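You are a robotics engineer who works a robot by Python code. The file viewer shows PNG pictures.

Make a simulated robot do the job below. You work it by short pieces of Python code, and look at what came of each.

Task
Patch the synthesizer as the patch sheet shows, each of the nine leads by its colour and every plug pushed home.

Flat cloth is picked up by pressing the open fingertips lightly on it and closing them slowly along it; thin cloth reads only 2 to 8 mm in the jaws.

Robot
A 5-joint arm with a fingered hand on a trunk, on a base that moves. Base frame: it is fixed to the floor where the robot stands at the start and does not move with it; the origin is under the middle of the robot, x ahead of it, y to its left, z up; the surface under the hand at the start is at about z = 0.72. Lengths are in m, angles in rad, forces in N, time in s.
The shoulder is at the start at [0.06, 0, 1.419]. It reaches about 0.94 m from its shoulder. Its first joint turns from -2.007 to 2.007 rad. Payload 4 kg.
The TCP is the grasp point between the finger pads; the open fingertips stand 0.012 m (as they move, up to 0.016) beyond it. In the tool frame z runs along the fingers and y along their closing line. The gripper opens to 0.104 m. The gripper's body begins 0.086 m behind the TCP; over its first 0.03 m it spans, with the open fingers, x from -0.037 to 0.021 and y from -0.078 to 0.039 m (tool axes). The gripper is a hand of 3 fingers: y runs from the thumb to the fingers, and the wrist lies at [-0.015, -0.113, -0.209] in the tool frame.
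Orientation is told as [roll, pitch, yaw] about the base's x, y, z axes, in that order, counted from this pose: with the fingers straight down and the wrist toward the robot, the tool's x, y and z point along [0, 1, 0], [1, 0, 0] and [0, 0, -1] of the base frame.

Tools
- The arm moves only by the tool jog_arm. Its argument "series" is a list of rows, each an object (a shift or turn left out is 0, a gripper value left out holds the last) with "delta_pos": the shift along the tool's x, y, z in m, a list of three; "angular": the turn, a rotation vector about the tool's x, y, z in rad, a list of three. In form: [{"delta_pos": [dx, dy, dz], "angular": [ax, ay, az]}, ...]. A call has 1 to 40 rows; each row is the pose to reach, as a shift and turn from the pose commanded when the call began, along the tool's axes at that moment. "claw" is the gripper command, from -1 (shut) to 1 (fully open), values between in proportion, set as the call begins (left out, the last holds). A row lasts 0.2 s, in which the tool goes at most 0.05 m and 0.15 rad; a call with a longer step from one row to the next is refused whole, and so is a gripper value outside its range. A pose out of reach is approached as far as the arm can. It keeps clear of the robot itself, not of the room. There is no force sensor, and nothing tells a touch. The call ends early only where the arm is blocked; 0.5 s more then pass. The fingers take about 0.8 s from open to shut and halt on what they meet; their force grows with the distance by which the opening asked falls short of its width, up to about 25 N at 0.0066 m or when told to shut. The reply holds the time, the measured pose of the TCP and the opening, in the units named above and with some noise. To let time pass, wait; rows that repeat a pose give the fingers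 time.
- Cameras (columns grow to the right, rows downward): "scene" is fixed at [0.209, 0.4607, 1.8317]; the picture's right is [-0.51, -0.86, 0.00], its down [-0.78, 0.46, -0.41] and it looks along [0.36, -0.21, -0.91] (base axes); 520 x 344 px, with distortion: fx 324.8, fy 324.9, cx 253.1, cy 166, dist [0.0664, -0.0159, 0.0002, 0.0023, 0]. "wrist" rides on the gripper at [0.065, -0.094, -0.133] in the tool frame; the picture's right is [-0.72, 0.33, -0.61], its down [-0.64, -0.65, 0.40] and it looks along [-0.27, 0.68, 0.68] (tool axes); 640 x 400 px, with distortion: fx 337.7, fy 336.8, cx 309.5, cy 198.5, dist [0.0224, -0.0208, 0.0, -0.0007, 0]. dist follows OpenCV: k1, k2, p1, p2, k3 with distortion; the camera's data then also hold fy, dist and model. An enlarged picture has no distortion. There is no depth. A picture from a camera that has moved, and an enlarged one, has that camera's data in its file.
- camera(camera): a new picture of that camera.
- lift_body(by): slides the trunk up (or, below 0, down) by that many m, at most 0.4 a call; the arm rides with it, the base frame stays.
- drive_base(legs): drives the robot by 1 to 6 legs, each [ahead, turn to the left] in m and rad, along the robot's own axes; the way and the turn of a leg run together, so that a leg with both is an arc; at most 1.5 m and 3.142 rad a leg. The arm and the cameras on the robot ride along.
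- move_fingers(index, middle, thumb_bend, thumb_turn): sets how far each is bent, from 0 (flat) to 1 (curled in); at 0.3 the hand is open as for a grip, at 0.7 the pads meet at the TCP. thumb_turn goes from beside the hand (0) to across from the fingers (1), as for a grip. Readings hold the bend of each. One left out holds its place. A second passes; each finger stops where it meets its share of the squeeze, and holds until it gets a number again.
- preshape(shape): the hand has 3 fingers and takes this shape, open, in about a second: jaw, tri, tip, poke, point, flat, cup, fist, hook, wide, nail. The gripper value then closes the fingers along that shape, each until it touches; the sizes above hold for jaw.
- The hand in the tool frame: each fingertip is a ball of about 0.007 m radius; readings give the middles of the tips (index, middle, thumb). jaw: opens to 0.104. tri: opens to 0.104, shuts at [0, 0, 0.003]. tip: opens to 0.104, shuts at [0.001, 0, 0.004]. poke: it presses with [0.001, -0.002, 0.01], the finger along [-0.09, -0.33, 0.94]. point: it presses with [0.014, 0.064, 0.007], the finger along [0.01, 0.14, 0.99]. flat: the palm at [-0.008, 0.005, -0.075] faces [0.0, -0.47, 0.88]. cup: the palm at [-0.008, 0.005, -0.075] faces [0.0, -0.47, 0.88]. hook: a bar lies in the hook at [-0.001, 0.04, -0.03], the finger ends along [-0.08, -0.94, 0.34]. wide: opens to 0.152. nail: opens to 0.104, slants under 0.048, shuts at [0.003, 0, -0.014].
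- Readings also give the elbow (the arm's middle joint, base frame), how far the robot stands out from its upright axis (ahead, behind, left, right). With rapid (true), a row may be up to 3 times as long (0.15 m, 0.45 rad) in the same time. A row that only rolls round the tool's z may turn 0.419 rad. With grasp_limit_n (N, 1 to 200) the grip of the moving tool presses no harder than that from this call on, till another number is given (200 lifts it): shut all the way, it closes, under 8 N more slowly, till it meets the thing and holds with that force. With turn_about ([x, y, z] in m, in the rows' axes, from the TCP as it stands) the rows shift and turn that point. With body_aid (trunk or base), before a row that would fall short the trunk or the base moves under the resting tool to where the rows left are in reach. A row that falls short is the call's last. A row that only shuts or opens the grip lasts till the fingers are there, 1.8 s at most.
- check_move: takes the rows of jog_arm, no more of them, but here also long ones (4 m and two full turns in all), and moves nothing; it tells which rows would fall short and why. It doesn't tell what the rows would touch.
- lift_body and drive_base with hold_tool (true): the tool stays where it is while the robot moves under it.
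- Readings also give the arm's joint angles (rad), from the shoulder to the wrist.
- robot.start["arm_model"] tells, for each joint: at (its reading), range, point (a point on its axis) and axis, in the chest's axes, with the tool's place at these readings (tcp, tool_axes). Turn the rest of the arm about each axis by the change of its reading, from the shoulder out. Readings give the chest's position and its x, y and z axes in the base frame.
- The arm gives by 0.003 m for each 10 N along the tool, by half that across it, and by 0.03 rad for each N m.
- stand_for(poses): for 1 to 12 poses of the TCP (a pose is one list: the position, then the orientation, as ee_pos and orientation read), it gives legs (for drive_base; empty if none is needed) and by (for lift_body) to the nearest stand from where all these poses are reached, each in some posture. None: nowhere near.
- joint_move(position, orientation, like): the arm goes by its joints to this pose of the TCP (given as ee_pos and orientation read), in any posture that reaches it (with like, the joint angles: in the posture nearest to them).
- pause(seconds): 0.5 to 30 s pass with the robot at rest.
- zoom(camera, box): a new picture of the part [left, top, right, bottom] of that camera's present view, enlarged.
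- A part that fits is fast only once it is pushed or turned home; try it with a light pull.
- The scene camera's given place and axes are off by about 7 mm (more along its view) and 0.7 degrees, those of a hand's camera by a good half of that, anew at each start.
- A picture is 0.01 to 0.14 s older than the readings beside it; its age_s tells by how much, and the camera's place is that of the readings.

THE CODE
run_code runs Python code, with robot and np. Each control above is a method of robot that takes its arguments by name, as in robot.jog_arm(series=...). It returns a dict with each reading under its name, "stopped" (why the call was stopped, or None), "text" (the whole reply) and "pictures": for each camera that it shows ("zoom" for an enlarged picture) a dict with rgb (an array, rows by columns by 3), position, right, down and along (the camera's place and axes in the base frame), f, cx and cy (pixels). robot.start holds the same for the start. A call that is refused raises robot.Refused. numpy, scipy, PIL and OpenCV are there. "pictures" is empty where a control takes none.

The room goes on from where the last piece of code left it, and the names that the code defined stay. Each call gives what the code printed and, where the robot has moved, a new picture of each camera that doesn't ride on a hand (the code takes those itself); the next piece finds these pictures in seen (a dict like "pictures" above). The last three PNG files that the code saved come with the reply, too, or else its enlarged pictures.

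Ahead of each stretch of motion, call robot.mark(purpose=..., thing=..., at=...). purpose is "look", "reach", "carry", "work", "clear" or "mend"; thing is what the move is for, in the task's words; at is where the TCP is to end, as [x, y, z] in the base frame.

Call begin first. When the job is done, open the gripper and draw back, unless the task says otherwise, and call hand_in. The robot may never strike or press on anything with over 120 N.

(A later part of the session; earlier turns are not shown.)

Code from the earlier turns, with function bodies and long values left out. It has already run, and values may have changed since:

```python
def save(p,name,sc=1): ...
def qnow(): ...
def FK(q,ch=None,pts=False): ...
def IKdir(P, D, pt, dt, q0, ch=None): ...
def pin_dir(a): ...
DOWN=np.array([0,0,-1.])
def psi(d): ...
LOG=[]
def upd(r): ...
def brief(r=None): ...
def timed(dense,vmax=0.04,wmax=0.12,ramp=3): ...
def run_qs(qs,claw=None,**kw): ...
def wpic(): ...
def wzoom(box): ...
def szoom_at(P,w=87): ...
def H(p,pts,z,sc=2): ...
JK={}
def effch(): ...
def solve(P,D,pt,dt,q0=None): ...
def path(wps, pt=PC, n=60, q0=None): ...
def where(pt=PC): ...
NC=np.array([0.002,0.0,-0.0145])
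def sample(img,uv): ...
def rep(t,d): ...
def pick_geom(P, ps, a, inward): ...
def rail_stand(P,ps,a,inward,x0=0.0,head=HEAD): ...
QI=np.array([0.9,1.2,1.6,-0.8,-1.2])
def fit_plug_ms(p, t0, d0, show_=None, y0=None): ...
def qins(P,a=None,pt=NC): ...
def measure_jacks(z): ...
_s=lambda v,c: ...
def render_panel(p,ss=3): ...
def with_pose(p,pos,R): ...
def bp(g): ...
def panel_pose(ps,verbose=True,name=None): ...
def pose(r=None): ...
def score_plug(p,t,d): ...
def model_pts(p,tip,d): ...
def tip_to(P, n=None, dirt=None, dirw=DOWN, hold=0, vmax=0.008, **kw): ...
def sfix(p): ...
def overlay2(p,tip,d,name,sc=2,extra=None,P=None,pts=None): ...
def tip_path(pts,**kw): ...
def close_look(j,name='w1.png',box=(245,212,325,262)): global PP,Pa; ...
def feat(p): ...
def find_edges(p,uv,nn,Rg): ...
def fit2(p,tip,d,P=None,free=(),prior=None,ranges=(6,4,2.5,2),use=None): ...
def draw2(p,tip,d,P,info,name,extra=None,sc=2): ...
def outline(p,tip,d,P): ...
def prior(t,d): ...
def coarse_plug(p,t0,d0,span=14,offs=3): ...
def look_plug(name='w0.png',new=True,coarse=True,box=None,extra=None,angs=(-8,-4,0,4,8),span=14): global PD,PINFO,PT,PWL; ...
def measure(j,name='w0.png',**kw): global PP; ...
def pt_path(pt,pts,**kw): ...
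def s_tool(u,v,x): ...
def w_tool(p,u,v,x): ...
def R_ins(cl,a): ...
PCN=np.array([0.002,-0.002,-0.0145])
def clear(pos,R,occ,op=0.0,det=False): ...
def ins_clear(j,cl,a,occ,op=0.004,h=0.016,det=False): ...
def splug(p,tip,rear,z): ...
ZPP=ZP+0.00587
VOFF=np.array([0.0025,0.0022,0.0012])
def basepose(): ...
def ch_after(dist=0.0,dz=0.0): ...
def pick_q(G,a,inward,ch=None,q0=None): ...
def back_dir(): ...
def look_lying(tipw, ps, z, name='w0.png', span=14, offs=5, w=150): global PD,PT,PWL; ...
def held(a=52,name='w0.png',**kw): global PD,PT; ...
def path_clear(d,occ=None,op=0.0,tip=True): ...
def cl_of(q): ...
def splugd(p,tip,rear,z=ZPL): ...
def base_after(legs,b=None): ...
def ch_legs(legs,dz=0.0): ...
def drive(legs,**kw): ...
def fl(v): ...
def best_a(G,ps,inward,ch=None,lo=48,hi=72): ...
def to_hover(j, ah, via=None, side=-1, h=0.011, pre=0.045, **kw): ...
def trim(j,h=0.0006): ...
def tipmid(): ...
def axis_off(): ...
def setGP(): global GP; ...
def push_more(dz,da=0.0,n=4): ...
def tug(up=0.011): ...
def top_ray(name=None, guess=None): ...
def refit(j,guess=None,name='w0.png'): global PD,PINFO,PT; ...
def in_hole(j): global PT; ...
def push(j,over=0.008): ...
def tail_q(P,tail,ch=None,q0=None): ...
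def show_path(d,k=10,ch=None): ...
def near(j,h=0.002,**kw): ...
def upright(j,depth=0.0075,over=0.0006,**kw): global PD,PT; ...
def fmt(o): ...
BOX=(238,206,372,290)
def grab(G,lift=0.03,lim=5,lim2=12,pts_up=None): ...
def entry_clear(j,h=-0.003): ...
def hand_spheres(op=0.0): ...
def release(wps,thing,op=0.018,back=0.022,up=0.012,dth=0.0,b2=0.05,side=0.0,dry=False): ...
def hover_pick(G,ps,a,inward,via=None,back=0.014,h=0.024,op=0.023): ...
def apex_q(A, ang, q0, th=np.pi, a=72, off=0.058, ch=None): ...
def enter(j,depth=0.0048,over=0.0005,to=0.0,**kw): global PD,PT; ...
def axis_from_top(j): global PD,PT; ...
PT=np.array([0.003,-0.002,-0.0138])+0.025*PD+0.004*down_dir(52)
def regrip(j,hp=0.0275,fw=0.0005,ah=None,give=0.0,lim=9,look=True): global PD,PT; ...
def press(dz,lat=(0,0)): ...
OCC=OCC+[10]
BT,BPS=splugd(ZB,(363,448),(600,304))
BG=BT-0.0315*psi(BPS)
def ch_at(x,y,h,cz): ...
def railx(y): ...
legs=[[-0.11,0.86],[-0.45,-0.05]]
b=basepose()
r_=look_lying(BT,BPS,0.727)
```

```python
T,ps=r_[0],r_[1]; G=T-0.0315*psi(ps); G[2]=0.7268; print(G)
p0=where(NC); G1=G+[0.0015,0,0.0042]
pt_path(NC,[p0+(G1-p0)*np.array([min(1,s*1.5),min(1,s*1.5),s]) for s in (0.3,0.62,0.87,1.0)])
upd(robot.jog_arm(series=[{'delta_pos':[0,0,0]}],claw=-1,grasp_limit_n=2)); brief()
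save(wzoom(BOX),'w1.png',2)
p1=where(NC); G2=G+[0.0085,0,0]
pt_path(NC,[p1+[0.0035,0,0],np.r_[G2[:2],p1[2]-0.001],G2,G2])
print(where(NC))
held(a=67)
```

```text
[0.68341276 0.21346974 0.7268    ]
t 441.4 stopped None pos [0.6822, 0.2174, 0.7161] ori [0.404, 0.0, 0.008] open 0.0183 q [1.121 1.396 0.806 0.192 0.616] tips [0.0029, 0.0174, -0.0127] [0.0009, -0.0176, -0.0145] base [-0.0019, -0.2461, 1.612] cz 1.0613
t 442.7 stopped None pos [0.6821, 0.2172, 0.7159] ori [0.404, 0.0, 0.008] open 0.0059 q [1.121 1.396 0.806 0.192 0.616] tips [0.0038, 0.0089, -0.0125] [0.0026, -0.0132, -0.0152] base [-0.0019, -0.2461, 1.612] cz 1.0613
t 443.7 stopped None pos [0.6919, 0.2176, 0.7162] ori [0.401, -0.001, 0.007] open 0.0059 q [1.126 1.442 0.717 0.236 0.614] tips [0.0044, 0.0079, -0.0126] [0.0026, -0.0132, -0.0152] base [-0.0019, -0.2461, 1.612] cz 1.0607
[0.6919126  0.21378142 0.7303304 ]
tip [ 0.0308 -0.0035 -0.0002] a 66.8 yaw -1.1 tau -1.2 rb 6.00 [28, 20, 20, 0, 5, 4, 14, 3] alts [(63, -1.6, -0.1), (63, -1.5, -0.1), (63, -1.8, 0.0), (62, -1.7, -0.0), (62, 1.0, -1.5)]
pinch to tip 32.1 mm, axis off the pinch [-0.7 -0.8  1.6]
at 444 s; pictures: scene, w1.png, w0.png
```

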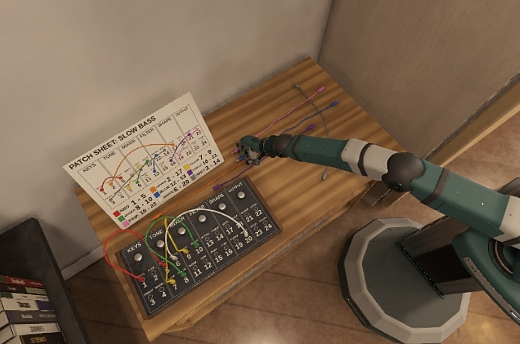

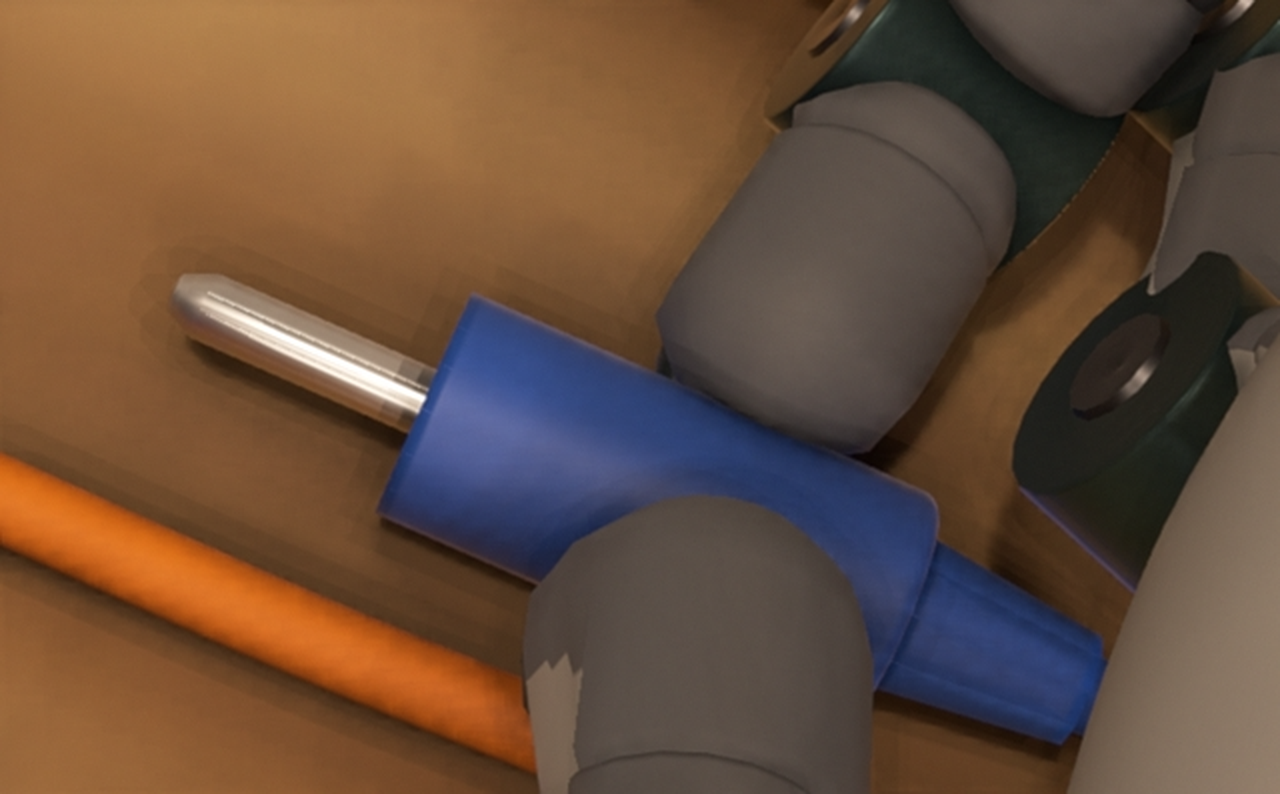

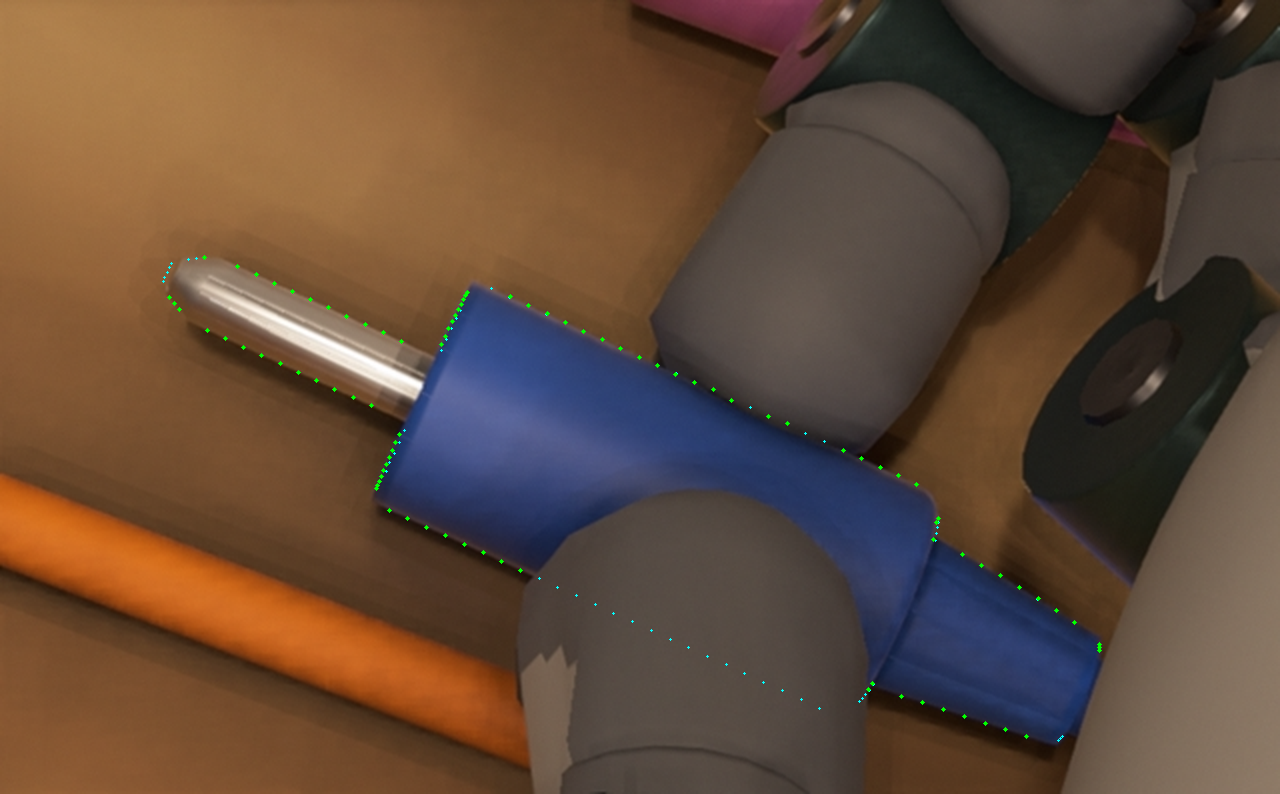

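```python
def tails(W,q0=None,ch=None):
    q=qnow() if q0 is None else q0; out=[]
    for P,t in W:
        q,e=tail_q(P,t,ch,q); print(np.round(P,3),np.round(q,2),'th %.2f e %.4f'%(q[1:4].sum(),e)); out.append(q)
    return out
def elbow_top(d):
    ch=effch(); return max(FK(q,ch,True)[2][2][2] for q in d)
p0=where(NC)
WB=tails([(p0+[0,-0.002,0.03],(0,-1,-0.03)),((0.688,0.19,0.82),(0,-0.92,-0.35)),((0.685,0.12,0.93),(0,-0.62,-0.76)),((0.685,0.0,1.06),(0,-0.3,-0.95)),((0.68,-0.11,1.17),(0,-0.05,-1)),((0.65,-0.11,1.225),(0,0,-1)),((0.54,-0.04,1.23),(0,0,-1)),((0.425,0.04,1.225),(0,0,-1))])
d=path(WB,pt=NC,n=120); show_path(d,12); print(len(timed(d)))
for cz in (1.06,1.0):
  for y in (-0.25,-0.15,-0.05,0.05):
    ch=ch_at(railx(y)-0.008,y,1.612,cz)
    print(cz,y,[(a,)+tuple(np.round(pick_q([0.42,0.135,0.727],a,True,ch)[1:],3)) for a in (54,62,70)])
```

```text
[0.692 0.212 0.76 ] [1.13 1.34 0.84 0.18 0.65] th 2.37 e 0.0000
[0.688 0.19  0.82 ] [ 1.15  1.2   1.3  -0.66  0.77] th 1.84 e 0.0000
[0.685 0.12  0.93 ] [ 1.23  1.08  1.53 -1.13  1.18] th 1.48 e 0.0000
[0.685 0.    1.06 ] [ 1.39  0.82  1.74 -1.25  1.53] th 1.32 e 0.0000
[ 0.68 -0.11  1.17] [ 1.53  0.58  1.84 -1.16  1.79] th 1.27 e 0.0000
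[ 0.65  -0.11   1.225] [ 1.53  0.42  1.93 -1.09  1.84] th 1.26 e 0.0000
[ 0.54 -0.04  1.23] [ 1.39  0.19  2.26 -1.19  1.84] th 1.26 e 0.0000
[0.425 0.04  1.225] [ 1.17  0.01  2.51 -1.26  1.84] th 1.26 e 0.0000
[0.692 0.214 0.73 ] tail [ 0.03 -1.    0.  ] [1.13 1.44 0.72 0.24 0.61] th 2.39
[0.69  0.202 0.796] tail [-0.02 -0.98 -0.21] [ 1.14  1.21  1.17 -0.3   0.71] th 2.08
[0.687 0.175 0.849] tail [ 0.   -0.87 -0.48] [ 1.17  1.18  1.38 -0.84  0.86] th 1.71
[0.685 0.129 0.918] tail [-0.   -0.67 -0.74] [ 1.22  1.1   1.51 -1.1   1.13] th 1.50
[0.685 0.072 0.986] tail [ 0.   -0.48 -0.88] [ 1.29  0.97  1.63 -1.22  1.34] th 1.39
[0.685 0.004 1.056] tail [ 0.   -0.31 -0.95] [ 1.38  0.83  1.74 -1.25  1.52] th 1.32
[ 0.683 -0.08   1.122] tail [-0.   -0.14 -0.99] [ 1.49  0.68  1.82 -1.22  1.69] th 1.28
[ 0.667 -0.11   1.206] tail [ 0.   -0.01 -1.  ] [ 1.53  0.49  1.88 -1.1   1.82] th 1.26
[ 0.591 -0.078  1.229] tail [ 0.  0. -1.] [ 1.47  0.28  2.12 -1.15  1.84] th 1.26
[ 0.502 -0.014  1.229] tail [-0. -0. -1.] [ 1.32  0.12  2.36 -1.21  1.84] th 1.26
[0.425 0.04  1.225] tail [ 0.  0. -1.] [ 1.17  0.01  2.51 -1.26  1.84] th 1.26
30
1.06 -0.25 [(54, np.float64(0.046), np.float64(-86.089)), (62, np.float64(0.007), np.float64(-80.697)), (70, np.float64(0.0), np.float64(-73.508))]
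1.06 -0.15 [(54, np.float64(0.0), np.float64(-96.208)), (62, np.float64(0.0), np.float64(-90.286)), (70, np.float64(0.0), np.float64(-83.012))]
1.06 -0.05 [(54, np.float64(0.0), np.float64(-107.646)), (62, np.float64(0.0), np.float64(-101.731)), (70, np.float64(0.0), np.float64(-94.474))]
1.06 0.05 [(54, np.float64(0.0), np.float64(-120.523)), (62, np.float64(0.0), np.float64(-114.611)), (70, np.float64(0.0), np.float64(-107.36))]
1.0 -0.25 [(54, np.float64(0.031), np.float64(-86.414)), (62, np.float64(0.0), np.float64(-80.806)), (70, np.float64(0.0), np.float64(-73.51))]
1.0 -0.15 [(54, np.float64(0.0), np.float64(-96.212)), (62, np.float64(0.0), np.float64(-90.29)), (70, np.float64(0.0), np.float64(-83.016))]
1.0 -0.05 [(54, np.float64(0.0), np.float64(-107.651)), (62, np.float64(0.0), np.float64(-101.737)), (70, np.float64(0.0), np.float64(-94.48))]
1.0 0.05 [(54, np.float64(0.0), np.float64(-120.531)), (62, np.float64(0.0), np.float64(-114.618)), (70, np.float64(0.0), np.float64(-107.368))]
at 444 s; pictures: none, as the robot has not moved
```

```python
WB=tails([(p0+[0,-0.002,0.03],(0,-1,-0.03)),((0.688,0.19,0.82),(0,-0.92,-0.35)),((0.685,0.12,0.93),(0,-0.62,-0.76)),((0.685,0.0,1.06),(0,-0.3,-0.95)),((0.68,-0.11,1.17),(0,-0.05,-1)),((0.65,-0.11,1.225),(-0.05,0,-1)),((0.54,-0.04,1.23),(-0.15,-0.05,-1)),((0.425,0.045,1.22),(-0.22,-0.12,-1))])
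WL=tails([((0.42,0.06,1.185),(-0.22,-0.15,-1)),((0.425,0.14,1.14),(-0.2,-0.25,-1)),((0.435,0.25,1.03),(-0.1,-0.55,-0.8)),((0.445,0.30,0.96),(-0.05,-0.95,-0.3))],q0=WB[-1])
d=path(WB,pt=NC,n=120)
robot.mark(purpose='carry',thing="blue lead's left plug to jack 13",at=fl(JK[13]+[0,0,0.03]))
upd(robot.jog_arm(series=[{'delta_pos':[0,0,0]}],claw=-1,grasp_limit_n=12))
run_qs(timed(d,vmax=0.033,ramp=5))
look_plug()
z=szoom_at([0.5,0.0,0.85],w=200); save(z,'s1.png',2)
save(wpic(),'w1.png',2)
```

```text
[0.692 0.212 0.76 ] [1.13 1.34 0.84 0.18 0.65] th 2.37 e 0.0000
[0.688 0.19  0.82 ] [ 1.15  1.2   1.3  -0.66  0.77] th 1.84 e 0.0000
[0.685 0.12  0.93 ] [ 1.23  1.08  1.53 -1.13  1.18] th 1.48 e 0.0000
[0.685 0.    1.06 ] [ 1.39  0.82  1.74 -1.25  1.53] th 1.32 e 0.0000
[ 0.68 -0.11  1.17] [ 1.53  0.58  1.84 -1.16  1.79] th 1.27 e 0.0000
[ 0.65  -0.11   1.225] [ 1.53  0.39  1.94 -1.02  1.84] th 1.31 e 0.0000
[ 0.54 -0.04  1.23] [ 1.39  0.08  2.27 -0.94  1.82] th 1.42 e 0.0000
[0.425 0.045 1.22 ] [ 1.16 -0.16  2.5  -0.83  1.83] th 1.51 e 0.0000
[0.42  0.06  1.185] [ 1.13 -0.07  2.53 -0.94  1.81] th 1.52 e 0.0000
[0.425 0.14  1.14 ] [ 1.    0.15  2.41 -1.    1.75] th 1.56 e 0.0000
[0.435 0.25  1.03 ] [ 0.87  0.47  2.16 -0.89  1.47] th 1.75 e 0.0000
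[0.445 0.3   0.96 ] [ 0.83  0.56  1.77 -0.    1.1 ] th 2.33 e 0.0000
t 452.8 stopped None pos [0.431, 0.0579, 1.2165] ori [1.779, 0.167, -0.451] open 0.0038 q [ 1.161 -0.157  2.506 -0.841  1.829] tips [0.0046, 0.0084, -0.0129] [0.0026, -0.0132, -0.0152] base [-0.0019, -0.2461, 1.612] cz 1.0606
tip [ 0.0298 -0.003   0.0019] a 68.8 yaw -1.8 tau 0.9 rb 5.94 [26, 20, 20, 0, 7, 6, 14, 0] alts [(67, 0.5, -0.1), (67, 0.1, -0.2), (64, -1.4, 0.9), (63, -1.1, 0.3), (62, -1.2, 0.5)]
at 458 s; pictures: scene, w0.png, s1.png, w1.png
```

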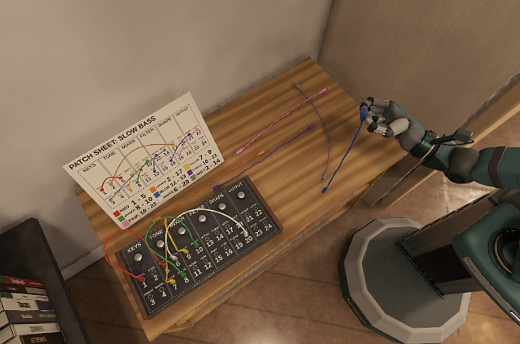

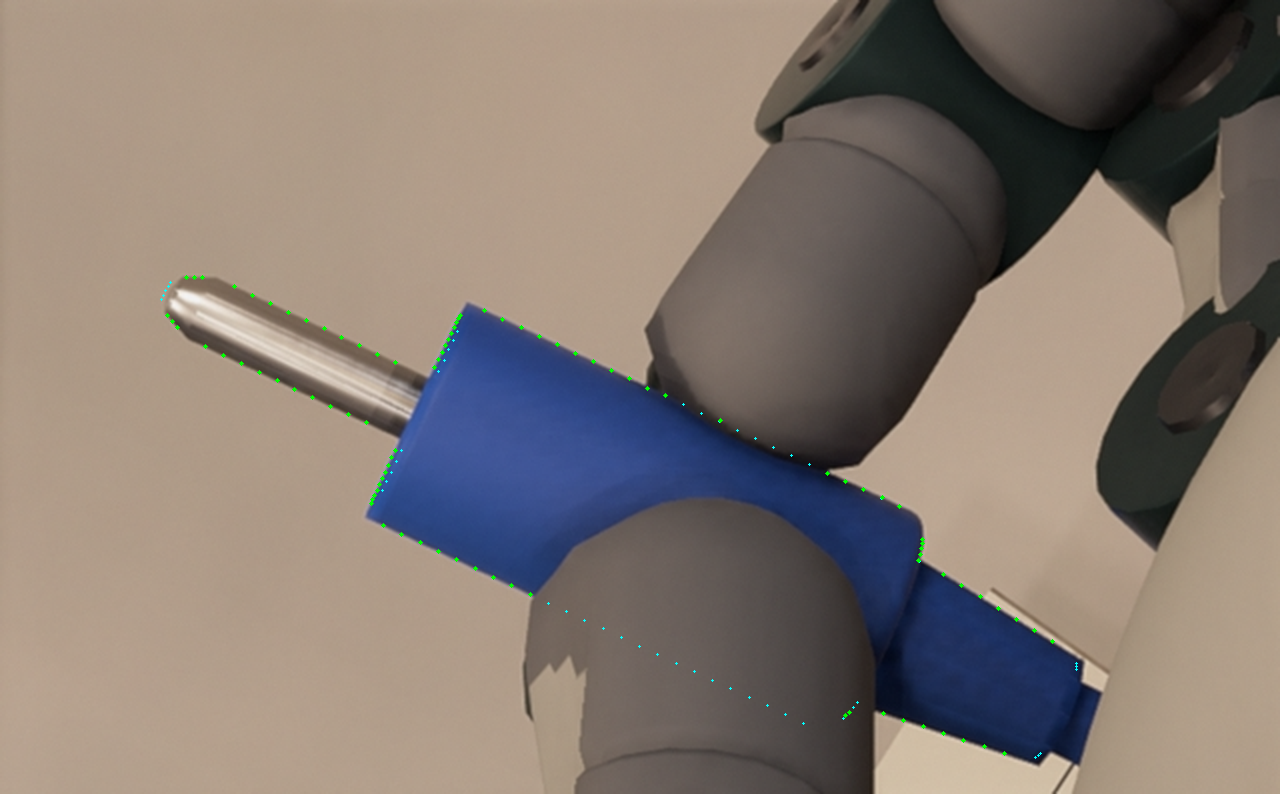

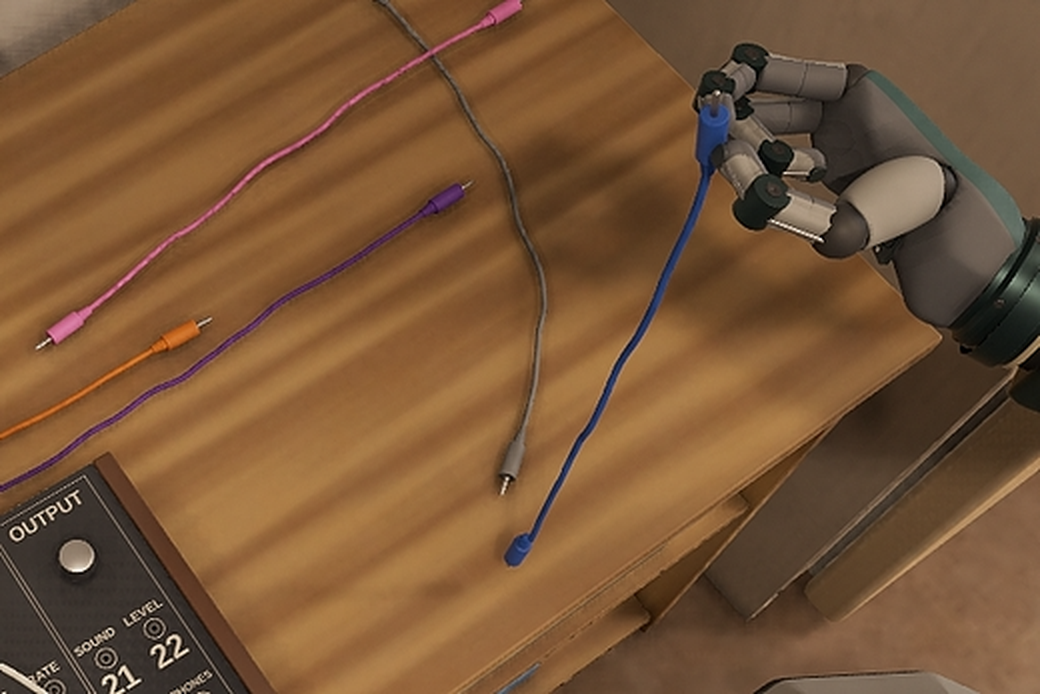

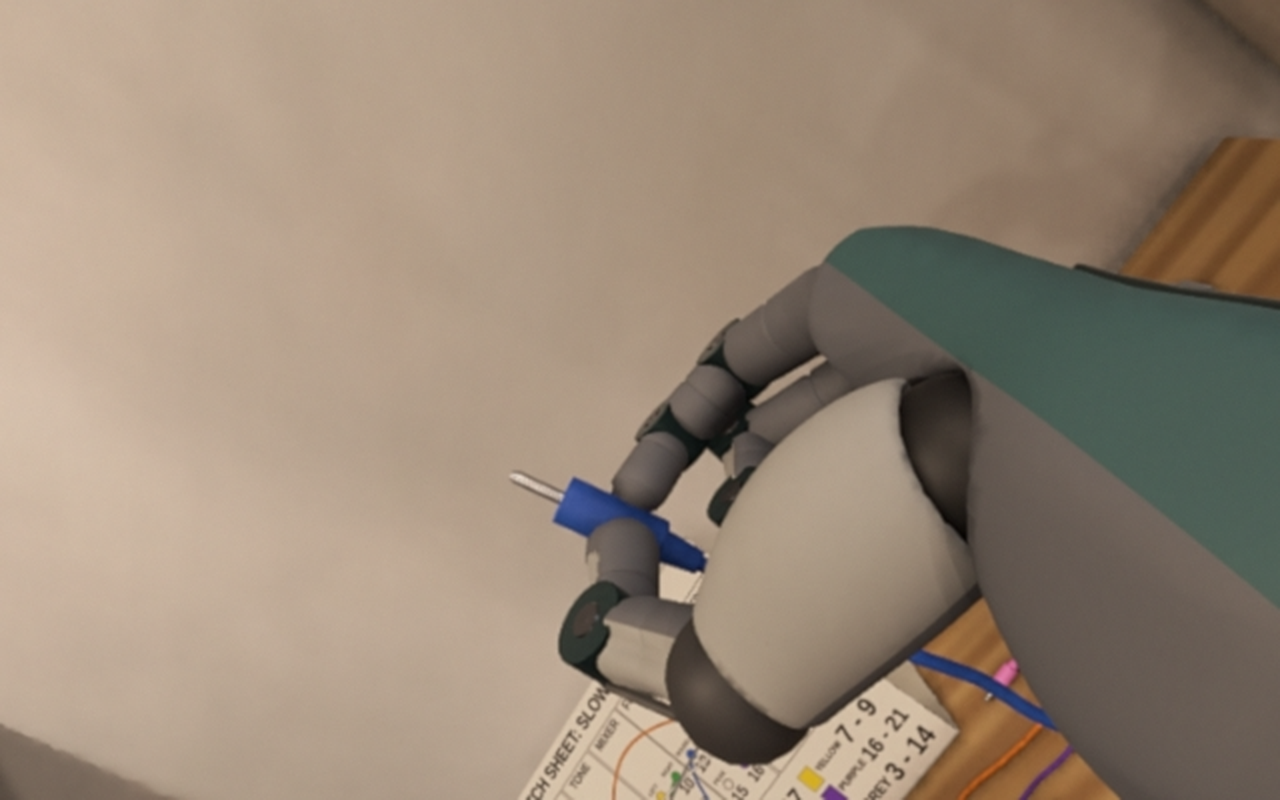

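```python
print(axis_off())
for zz in (0.76,0.78,0.80): print(zz,np.round(H(z,[(514,560),(519,543)],zz),3))
print(where(NC))
print([(l['t'],l['opening']) for l in LOG[-5:]])
```

```text
(np.float64(0.030215770912722487), array([-0.00191577,  0.00039138,  0.0049629 ]))
0.76 [[0.403 0.058 0.76 ]
 [0.411 0.048 0.76 ]]
0.78 [[0.4   0.066 0.78 ]
 [0.407 0.056 0.78 ]]
0.8 [[0.396 0.073 0.8  ]
 [0.404 0.064 0.8  ]]
[0.4244806  0.04483497 1.21547409]
[(441.4, 0.0183), (442.7, 0.0059), (443.7, 0.0059), (444.9, 0.0053), (452.8, 0.0038)]
at 458 s; pictures: none, as the robot has not moved
```

```python
print(list(LOG[-1].keys()))
s=''
for l in LOG:
    if l['opening']<0.0075: s+='%.0f:%.1f@%.2f '%(l['t'],l['opening']*1e3,l['ee_pos'][2])
    else:
        if s: print(s); s=''
print(s)
```

```text
['stopped', 't', 'ee_pos', 'orientation', 'opening', 'shape', 'bend', 'fingertips', 'joint angles', 'elbow', "joints allow a turn about the tool's z of", 'trunk travel left (down, up)', 'robot x, y, heading', 'stands out', 'chest position', 'chest axes']
19:7.3@0.73 
22:0.0@0.86 
35:4.8@0.76 36:4.8@0.76 37:4.8@0.76 42:0.3@0.90 
52:7.2@0.74 54:5.7@0.83 57:5.7@0.84 58:5.7@0.84 60:4.9@1.03 62:4.9@1.05 64:4.3@1.05 68:4.3@1.03 70:4.8@0.82 71:4.7@0.81 72:4.8@0.81 73:4.7@0.81 74:4.7@0.81 74:4.7@0.81 75:4.6@0.81 76:4.6@0.80 77:4.4@0.80 78:4.6@0.79 78:4.2@0.79 79:3.8@0.79 80:4.4@0.79 81:5.2@0.79 
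96:6.0@0.78 97:6.3@0.81 102:5.2@0.82 103:5.2@0.81 104:5.2@0.80 106:4.3@0.79 107:4.4@0.79 
121:6.7@0.71 123:6.1@0.74 126:3.3@1.08 135:3.2@1.08 138:2.7@1.20 150:3.2@1.06 152:2.2@0.99 154:2.2@0.99 156:2.2@0.82 158:2.1@0.81 158:2.1@0.81 160:0.2@0.80 161:0.6@0.80 
164:6.9@0.80 165:5.6@0.79 166:5.5@0.79 168:5.2@0.79 
180:6.8@0.80 185:4.3@0.82 186:4.4@0.81 188:4.9@0.80 190:4.4@0.79 191:4.4@0.79 
213:7.3@0.74 216:5.8@0.98 228:5.8@0.98 232:5.6@1.13 242:5.8@1.21 251:5.4@1.00 253:5.4@0.99 259:5.3@1.22 266:4.8@0.96 267:3.4@0.81 268:4.3@0.81 270:4.8@0.80 
274:7.0@0.80 275:6.1@0.80 277:5.8@0.79 278:5.6@0.80 
289:6.4@0.80 292:6.8@0.91 294:6.8@0.91 297:6.7@0.82 298:6.8@0.80 299:6.9@0.80 301:4.9@0.79 303:4.7@0.79 
321:7.1@0.72 323:4.8@0.74 325:4.7@0.87 338:4.7@0.87 344:4.3@1.22 352:4.8@0.99 358:4.4@0.99 361:4.5@0.82 364:3.4@0.81 365:3.8@0.81 365:3.8@0.81 366:3.6@0.80 
369:7.0@0.80 370:5.1@0.80 
374:6.8@0.80 375:4.5@0.79 
378:6.0@0.80 380:5.1@0.79 381:4.5@0.79 
399:5.2@0.80 403:5.2@0.89 405:5.0@0.82 406:4.9@0.81 406:4.9@0.81 408:5.0@0.80 409:3.9@0.79 411:3.8@0.79 412:4.0@0.79 
443:5.9@0.72 444:5.9@0.72 445:5.3@0.72 453:3.8@1.22
at 458 s; pictures: none, as the robot has not moved
```

```python
def ins_eval(j,ch,ah,occ,s=0.031,dz=-0.015):
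    q,e=IKdir(JK[j]+[0,0,dz],DOWN,PCN+s*pin_dir(ah),pin_dir(ah),QI,ch); p,R=FK(q,ch); yv=R[:,1]
    return 'ah %d q %s e %.3f cl %.1f %s open %s'%(ah,np.round(q,2),e,np.degrees(np.arctan2(yv[1],yv[0])),fmt(clear(p+VOFF*0,R,occ,0,True)),fmt(clear(p,R,occ,0.018,True)))
print('12 from here')
for ah in (50,55,60,65,70): print(' ',ins_eval(12,effch(),ah,OCC))
for y in (0.46,0.50,0.54,0.57):
    print('13 with 12 seated, base',y)
    for ah in (45,50,55): print(' ',ins_eval(13,ch_at(railx(y)-0.005,y,1.61,1.06),ah,OCC+[12]))
ch=ch_at(railx(-0.08)-0.005,-0.08,1.61,1.06)
for yy in (0.15,0.17,0.19):
    o=[]
    for a in (54,62,70):
        q,e,p_=pick_q([0.41,yy,0.7285],a,True,ch); p,R=FK(q,ch); S=hand_spheres(0.02); C=p+S[:,:3]@R.T
        dd=np.sqrt(np.maximum(0.236-C[:,1],0)**2+np.maximum(C[:,2]-0.784,0)**2)-S[:,3]
        o.append((a,round(e,3),round(p_),round(dd.min()*1e3)))
    print(yy,o)
```

```text
12 from here
  ah 50 q [ 0.56  1.25  1.   -0.14 -1.1 ] e 0.000 cl 105.5 {'panel': 7.3} open {'panel': 7.3}
  ah 55 q [ 0.56  1.25  1.04 -0.25 -1.17] e 0.000 cl 107.5 {'panel': 7.3} open {'panel': 7.3}
  ah 60 q [ 0.56  1.26  1.08 -0.35 -1.24] e 0.000 cl 109.2 {'panel': 7.4} open {'panel': 7.4}
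  ah 65 q [ 0.56  1.27  1.1  -0.46 -1.3 ] e 0.000 cl 110.6 {'panel': 7.5} open {'panel': 7.5}
  ah 70 q [ 0.55  1.29  1.12 -0.56 -1.36] e 0.000 cl 111.7 {'panel': 7.5} open {'panel': 7.5}
13 with 12 seated, base 0.46
  ah 45 q [ 1.68  0.7   2.29 -0.83 -1.03] e 0.000 cl 39.3 {9: 13.0, 10: 3.9, 12: 17.9, 'panel': 7.2} open {9: 12.7, 10: 5.8, 12: 18.1, 'panel': 7.2}
  ah 50 q [ 1.67  0.73  2.31 -0.93 -1.1 ] e 0.000 cl 41.8 {9: 8.4, 10: 2.2, 12: 13.8, 'panel': 7.3} open {9: 8.0, 10: 4.2, 12: 14.0, 'panel': 7.3}
  ah 55 q [ 1.67  0.77  2.32 -1.05 -1.17] e 0.000 cl 43.9 {9: 4.9, 10: 0.7, 12: 9.4, 'panel': 7.3} open {9: 4.4, 10: 3.1, 12: 9.6, 'panel': 7.3}
13 with 12 seated, base 0.5
  ah 45 q [ 1.75  0.71  2.27 -0.81 -1.03] e 0.000 cl 34.8 {9: 14.2, 10: 6.4, 12: 15.8, 'panel': 7.2} open {9: 14.1, 10: 8.1, 12: 16.0, 'panel': 7.2}
  ah 50 q [ 1.75  0.74  2.29 -0.92 -1.1 ] e 0.000 cl 37.3 {9: 8.7, 10: 4.4, 12: 11.7, 'panel': 7.3} open {9: 8.6, 10: 6.2, 12: 11.9, 'panel': 7.3}
  ah 55 q [ 1.75  0.78  2.3  -1.03 -1.17] e 0.000 cl 39.5 {9: 4.0, 10: 3.1, 12: 7.3, 'panel': 7.3} open {9: 3.8, 10: 5.2, 12: 7.5, 'panel': 7.3}
13 with 12 seated, base 0.54
  ah 45 q [ 1.83  0.72  2.24 -0.79 -1.03] e 0.000 cl 30.5 {9: 16.0, 10: 8.8, 12: 13.9, 'panel': 7.2} open {9: 16.0, 10: 10.5, 12: 14.1, 'panel': 7.2}
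  ah 50 q [ 1.83  0.75  2.25 -0.89 -1.1 ] e 0.000 cl 33.0 {9: 9.8, 10: 6.6, 12: 9.9, 'panel': 7.3} open {9: 9.8, 10: 8.4, 12: 10.0, 'panel': 7.3}
  ah 55 q [ 1.82  0.78  2.27 -1.   -1.17] e 0.000 cl 35.1 {9: 4.1, 10: 5.3, 12: 5.5, 'panel': 7.3} open {9: 4.1, 10: 7.3, 12: 5.6, 'panel': 7.3}
13 with 12 seated, base 0.57
  ah 45 q [ 1.88  0.73  2.21 -0.76 -1.03] e 0.000 cl 27.3 {9: 17.4, 10: 10.7, 12: 12.5, 'panel': 7.2} open {9: 17.5, 10: 12.3, 12: 12.6, 'panel': 7.2}
  ah 50 q [ 1.88  0.76  2.22 -0.87 -1.1 ] e 0.000 cl 29.9 {9: 11.0, 10: 8.4, 12: 8.6, 'panel': 7.3} open {9: 11.0, 10: 10.0, 12: 8.7, 'panel': 7.3}
  ah 55 q [ 1.88  0.79  2.24 -0.98 -1.17] e 0.000 cl 32.0 {9: 4.9, 10: 7.1, 12: 4.2, 'panel': 7.3} open {9: 4.9, 10: 8.7, 12: 4.4, 'panel': 7.3}
0.15 [(54, np.float64(0.0), -102, 10), (62, np.float64(0.0), -96, 21), (70, np.float64(0.0), -89, 31)]
0.17 [(54, np.float64(0.0), -100, 0), (62, np.float64(0.0), -94, 11), (70, np.float64(0.0), -86, 21)]
0.19 [(54, np.float64(0.0), -97, -10), (62, np.float64(0.0), -91, -7), (70, np.float64(0.0), -84, 5)]
at 458 s; pictures: none, as the robot has not moved
```

```python
robot.mark(purpose='carry',thing="blue lead's first plug to jack 12",at=fl(JK[12]+[0,0,0.03]))
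WB=tails([((0.42,0.15,1.285),(-0.12,-0.08,-1)),((0.415,0.29,1.345),(-0.05,-0.05,-1)),((0.42,0.39,1.335),(-0.05,-0.05,-1)),((0.425,0.415,1.285),(-0.05,-0.05,-1))])
WL=tails([((0.43,0.42,1.24),(-0.05,-0.05,-1)),((0.49,0.455,1.20),(-0.12,-0.07,-1)),((0.54,0.485,1.13),(-0.1,-0.1,-1)),((0.53,0.50,1.06),(0.2,-0.3,-0.9))],q0=WB[-1])
d=path(WB,pt=NC,n=80); show_path(d,10)
run_qs(timed(d,vmax=0.028,ramp=6))
z=szoom_at([0.44,0.40,0.95],w=200); save(z,'s1.png',2)
look_plug(); print(axis_off())
```

```text
[0.42  0.15  1.285] [ 0.98 -0.09  2.26 -0.73  1.83] th 1.44 e 0.0000
[0.415 0.29  1.345] [ 0.79  0.13  1.88 -0.63  1.83] th 1.37 e 0.0000
[0.42  0.39  1.335] [ 0.7   0.36  1.59 -0.58  1.83] th 1.37 e 0.0000
[0.425 0.415 1.285] [ 0.69  0.48  1.57 -0.67  1.84] th 1.37 e 0.0000
[0.43 0.42 1.24] [ 0.69  0.55  1.59 -0.77  1.84] th 1.37 e 0.0000
[0.49  0.455 1.2  ] [ 0.72  0.76  1.31 -0.64  1.88] th 1.43 e 0.0000
[0.54  0.485 1.13 ] [ 0.74  1.03  1.01 -0.6   1.84] th 1.44 e 0.0000
[0.53 0.5  1.06] [ 0.73  1.17  0.95 -0.73  1.45] th 1.39 e 0.0000
[0.424 0.045 1.215] tail [-0.19 -0.09 -0.98] [ 1.16 -0.16  2.51 -0.84  1.83] th 1.51
[0.422 0.089 1.248] tail [-0.16 -0.09 -0.98] [ 1.08 -0.15  2.41 -0.78  1.83] th 1.48
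[0.421 0.136 1.277] tail [-0.13 -0.08 -0.99] [ 1.   -0.11  2.3  -0.74  1.83] th 1.45
[0.418 0.184 1.305] tail [-0.1  -0.07 -0.99] [ 0.93 -0.05  2.17 -0.7   1.83] th 1.42
[0.416 0.235 1.332] tail [-0.07 -0.06 -1.  ] [ 0.86  0.02  2.03 -0.67  1.83] th 1.39
[0.415 0.287 1.345] tail [-0.05 -0.05 -1.  ] [ 0.8   0.12  1.89 -0.64  1.83] th 1.37
[0.417 0.346 1.342] tail [-0.05 -0.05 -1.  ] [ 0.74  0.25  1.72 -0.61  1.83] th 1.37
[0.42  0.394 1.333] tail [-0.05 -0.05 -1.  ] [ 0.7   0.37  1.58 -0.58  1.83] th 1.37
[0.425 0.415 1.285] tail [-0.05 -0.05 -1.  ] [ 0.69  0.48  1.57 -0.67  1.84] th 1.37
t 463.8 stopped None pos [0.4243, 0.4313, 1.2878] ori [1.889, 0.086, 0.039] open 0.0038 q [ 0.688  0.476  1.562 -0.667  1.836] tips [0.0046, 0.0084, -0.0129] [0.0026, -0.0132, -0.0152] base [-0.0019, -0.2461, 1.612] cz 1.0616
tip [ 0.0302 -0.0033  0.0016] a 70.0 yaw -2.0 tau 1.8 rb 5.92 [21, 20, 20, 0, 3, 5, 14, 5] alts [(52, 1.7, 0.0), (50, -4.5, 2.8), (50, -4.5, 2.8), (50, -4.5, 2.8), (50, 1.0, -1.1)]
(np.float64(0.03033728607813716), array([-0.00189531,  0.00013344,  0.00520835]))
at 465 s; pictures: scene, s1.png, w0.png
```

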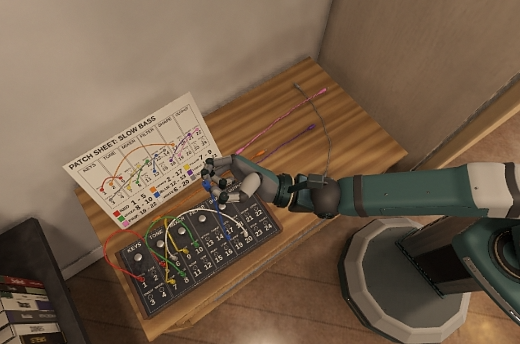

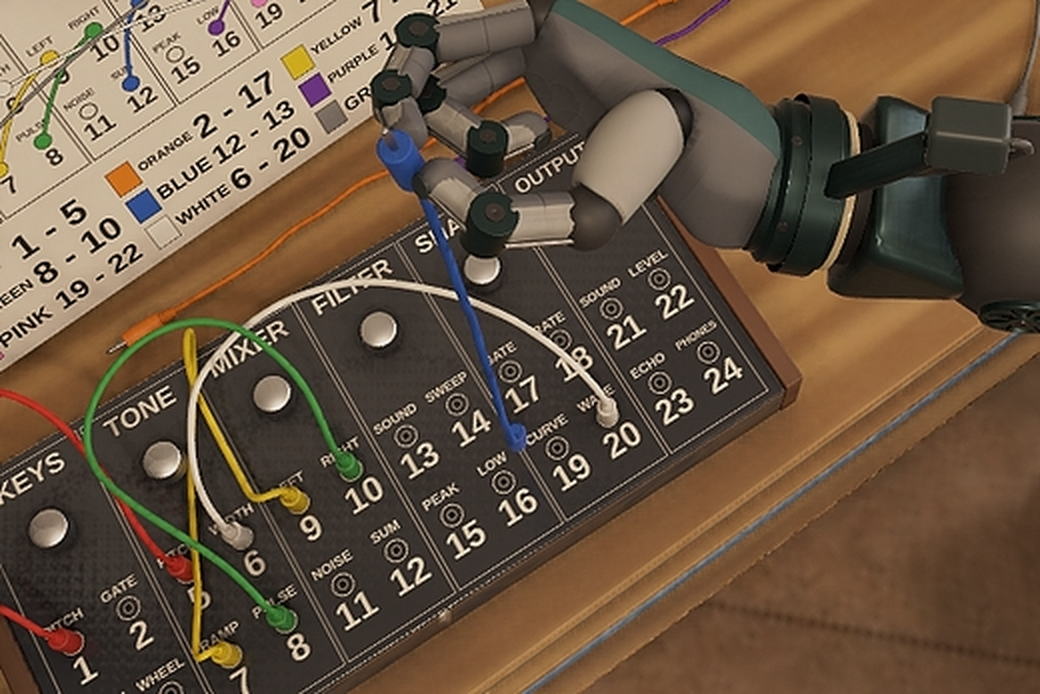

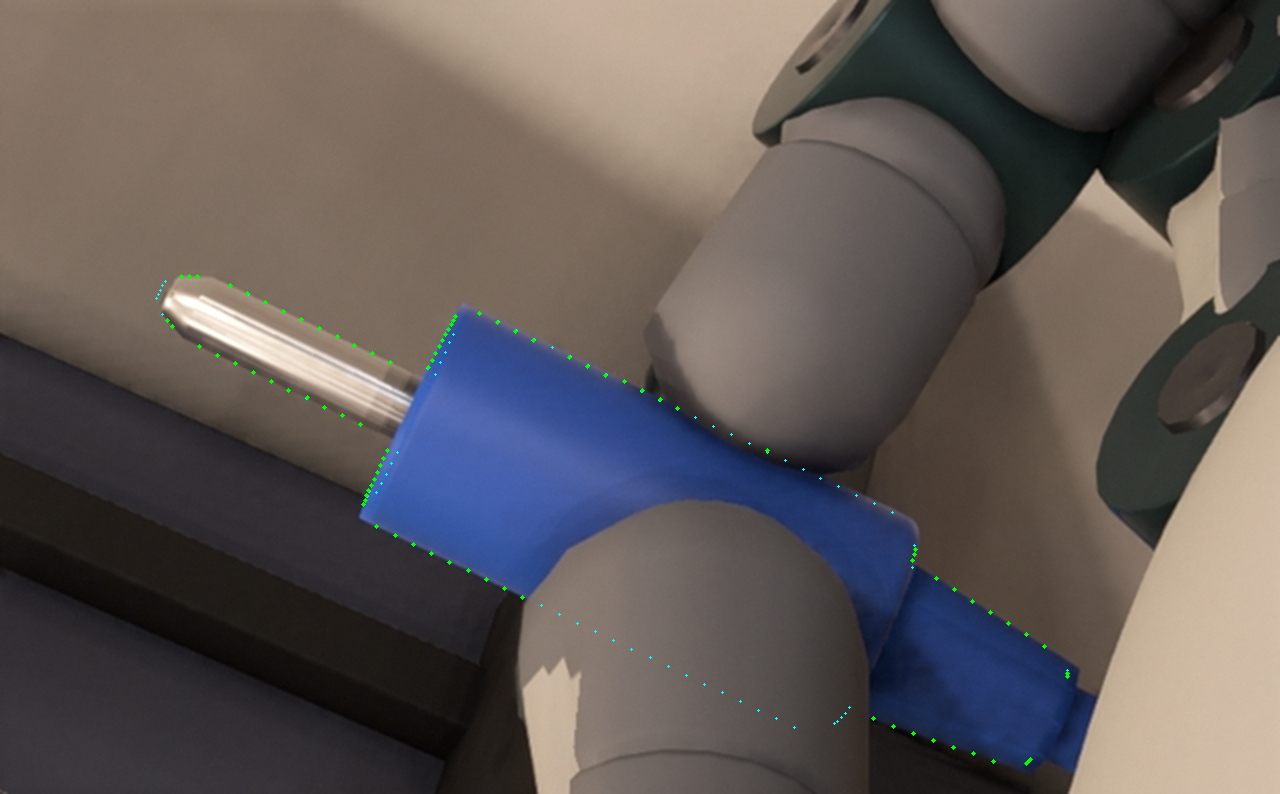

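```python
z=szoom_at([0.42,0.42,0.84],w=60); save(z,'s1.png',2)
print(where(NC))
for zz in (0.83,0.845,0.86): print(zz,np.round(H(z,[(520,344)],zz),3))
ZZ=z
```

```text
[0.42463505 0.41690431 1.28517286]
0.83 [[0.425 0.416 0.83 ]]
0.845 [[0.422 0.417 0.845]]
0.86 [[0.419 0.418 0.86 ]]
at 469 s; pictures: s1.png
```

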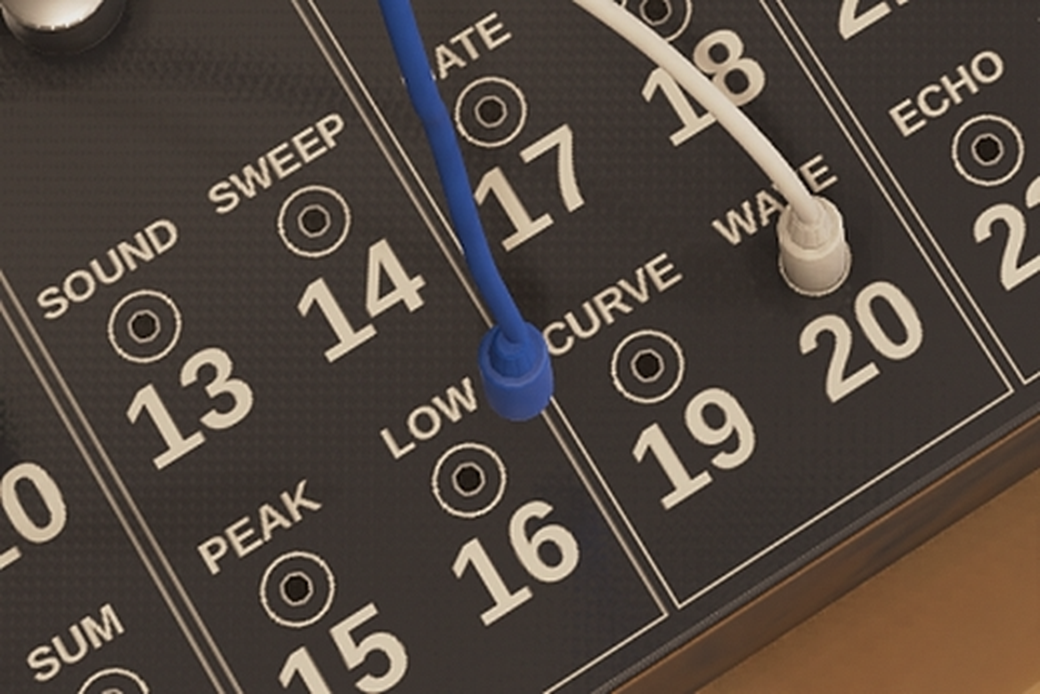

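```python
WL=tails([((0.425,0.411,1.243),(-0.05,-0.05,-1)),((0.445,0.422,1.222),(-0.08,-0.05,-1)),((0.49,0.448,1.185),(-0.12,-0.07,-1)),((0.53,0.475,1.13),(-0.08,-0.1,-1)),((0.53,0.485,1.07),(0.15,-0.3,-0.9))])
d=path(WL,pt=NC,n=80)
run_qs(timed(d,vmax=0.025,ramp=4))
z=szoom_at([0.47,0.44,0.85],w=130); save(z,'s1.png',2)
```

```text
[0.425 0.411 1.243] [ 0.69  0.51  1.63 -0.75  1.83] th 1.38 e 0.0000
[0.445 0.422 1.222] [ 0.71  0.58  1.56 -0.74  1.85] th 1.40 e 0.0000
[0.49  0.448 1.185] [ 0.73  0.75  1.36 -0.67  1.87] th 1.44 e 0.0000
[0.53  0.475 1.13 ] [ 0.75  0.97  1.12 -0.64  1.81] th 1.44 e 0.0000
[0.53  0.485 1.07 ] [ 0.75  1.08  1.07 -0.7   1.48] th 1.44 e 0.0000
t 475.5 stopped None pos [0.5339, 0.4994, 1.0702] ori [1.617, -0.15, -0.072] open 0.0037 q [ 0.747  1.077  1.065 -0.7    1.478] tips [0.0046, 0.0084, -0.0129] [0.0018, -0.0125, -0.0157] base [-0.0019, -0.2461, 1.612] cz 1.0616
at 476 s; pictures: scene, s1.png
```

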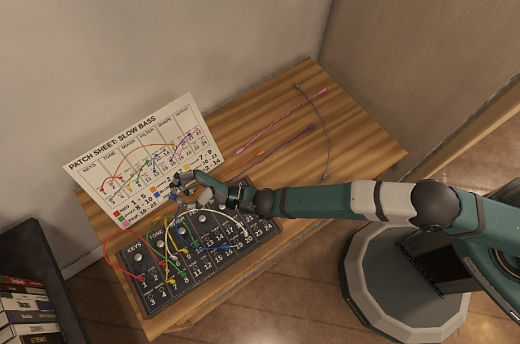

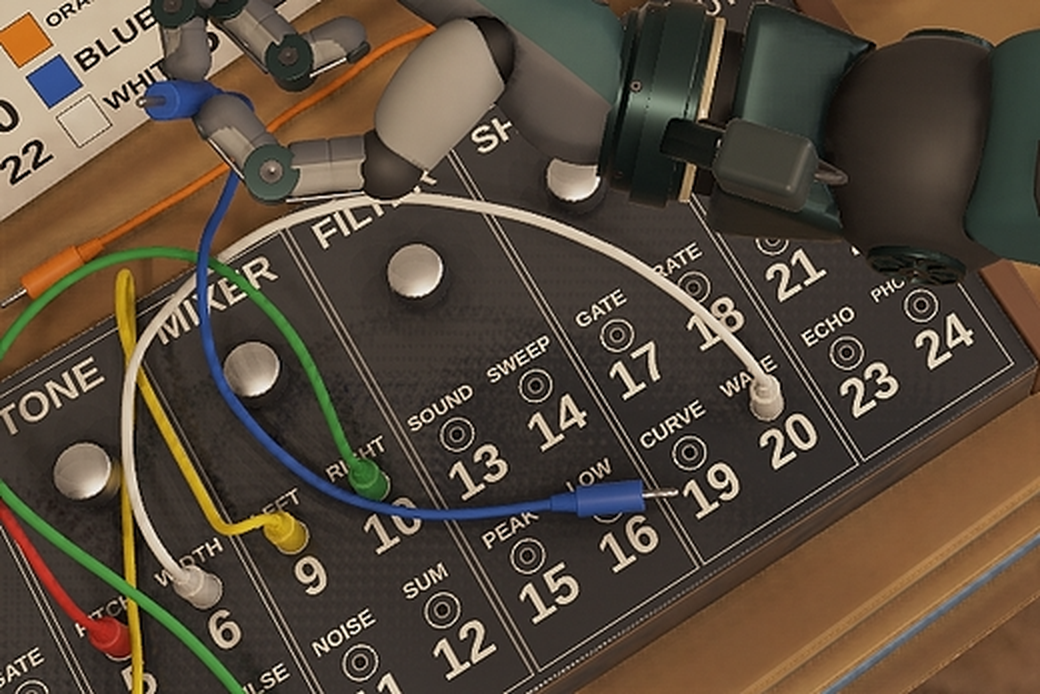

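```python
splug(z,(677,492),(552,503),ZPP)
qh=solve(JK[12]+[-0.001,-0.005,0.011],DOWN,PT,pin_dir(70),QI); print(np.round(qh,2),qh[1:4].sum(),cl_of(qh))
via=[(np.array([0.52,0.48,1.02]),1.65,0.6),(np.array([0.49,0.485,0.96]),1.85,-0.45),(np.array([0.45,0.50,0.905]),1.95,-1.15)]
d=path(via,pt=NC); show_path(d,10); path_clear(d)
run_qs(timed(d))
z=szoom_at([0.47,0.46,0.85],w=130); save(z,'s1.png',2)
look_plug(angs=(-8,-4,0,4,8),span=30); print(axis_off())
save(wpic(),'w1.png',2)
```

```text
tip [0.4081 0.4087 0.7877] psi -116.0 len 0.0489
[ 0.55  1.2   1.22 -0.57 -1.36] 1.8453884488311298 111.91519733044179
[0.533 0.485 1.072] tail [ 0.16 -0.31 -0.94] [ 0.75  1.08  1.06 -0.7   1.48] th 1.44
[0.527 0.481 1.045] tail [ 0.36 -0.63 -0.69] [ 0.75  1.02  1.13 -0.6   1.03] th 1.55
[0.52  0.48  1.019] tail [ 0.52 -0.8  -0.29] [ 0.74  0.99  1.16 -0.5   0.58] th 1.65
[0.509 0.481 0.994] tail [ 0.6  -0.78  0.16] [ 0.72  0.98  1.16 -0.39  0.12] th 1.75
[0.494 0.484 0.968] tail [ 0.58 -0.58  0.57] [ 0.69  0.99  1.15 -0.31 -0.33] th 1.83
[0.475 0.49  0.937] tail [ 0.44 -0.27  0.86] [ 0.65  1.02  1.15 -0.27 -0.77] th 1.90
[0.45  0.5   0.905] tail [0.21 0.01 0.98] [ 0.6   1.06  1.15 -0.26 -1.15] th 1.95
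least clearance (np.float64(0.0818), 10, 59) lowest tip 0.0906
t 481.1 stopped None pos [0.4622, 0.505, 0.8976] ori [-1.015, -0.079, 1.83] open 0.0037 q [ 0.602  1.065  1.143 -0.258 -1.15 ] tips [0.004, 0.0071, -0.0126] [0.0027, -0.0126, -0.0146] base [-0.0019, -0.2461, 1.612] cz 1.0616
tip [ 0.0306 -0.0012  0.0014] a 69.1 yaw 2.4 tau -1.5 rb 5.92 [27, 10, 18, 0, 4, 7, 14, 6] alts [(61, -1.5, -0.0), (61, -1.5, -0.0), (60, 4.4, -3.9), (60, 2.0, -1.5), (59, 1.9, -2.6)]
(np.float64(0.030885639452908762), array([-0.00153926,  0.00022311,  0.00400222]))
at 481 s; pictures: scene, s1.png, w0.png, w1.png
```

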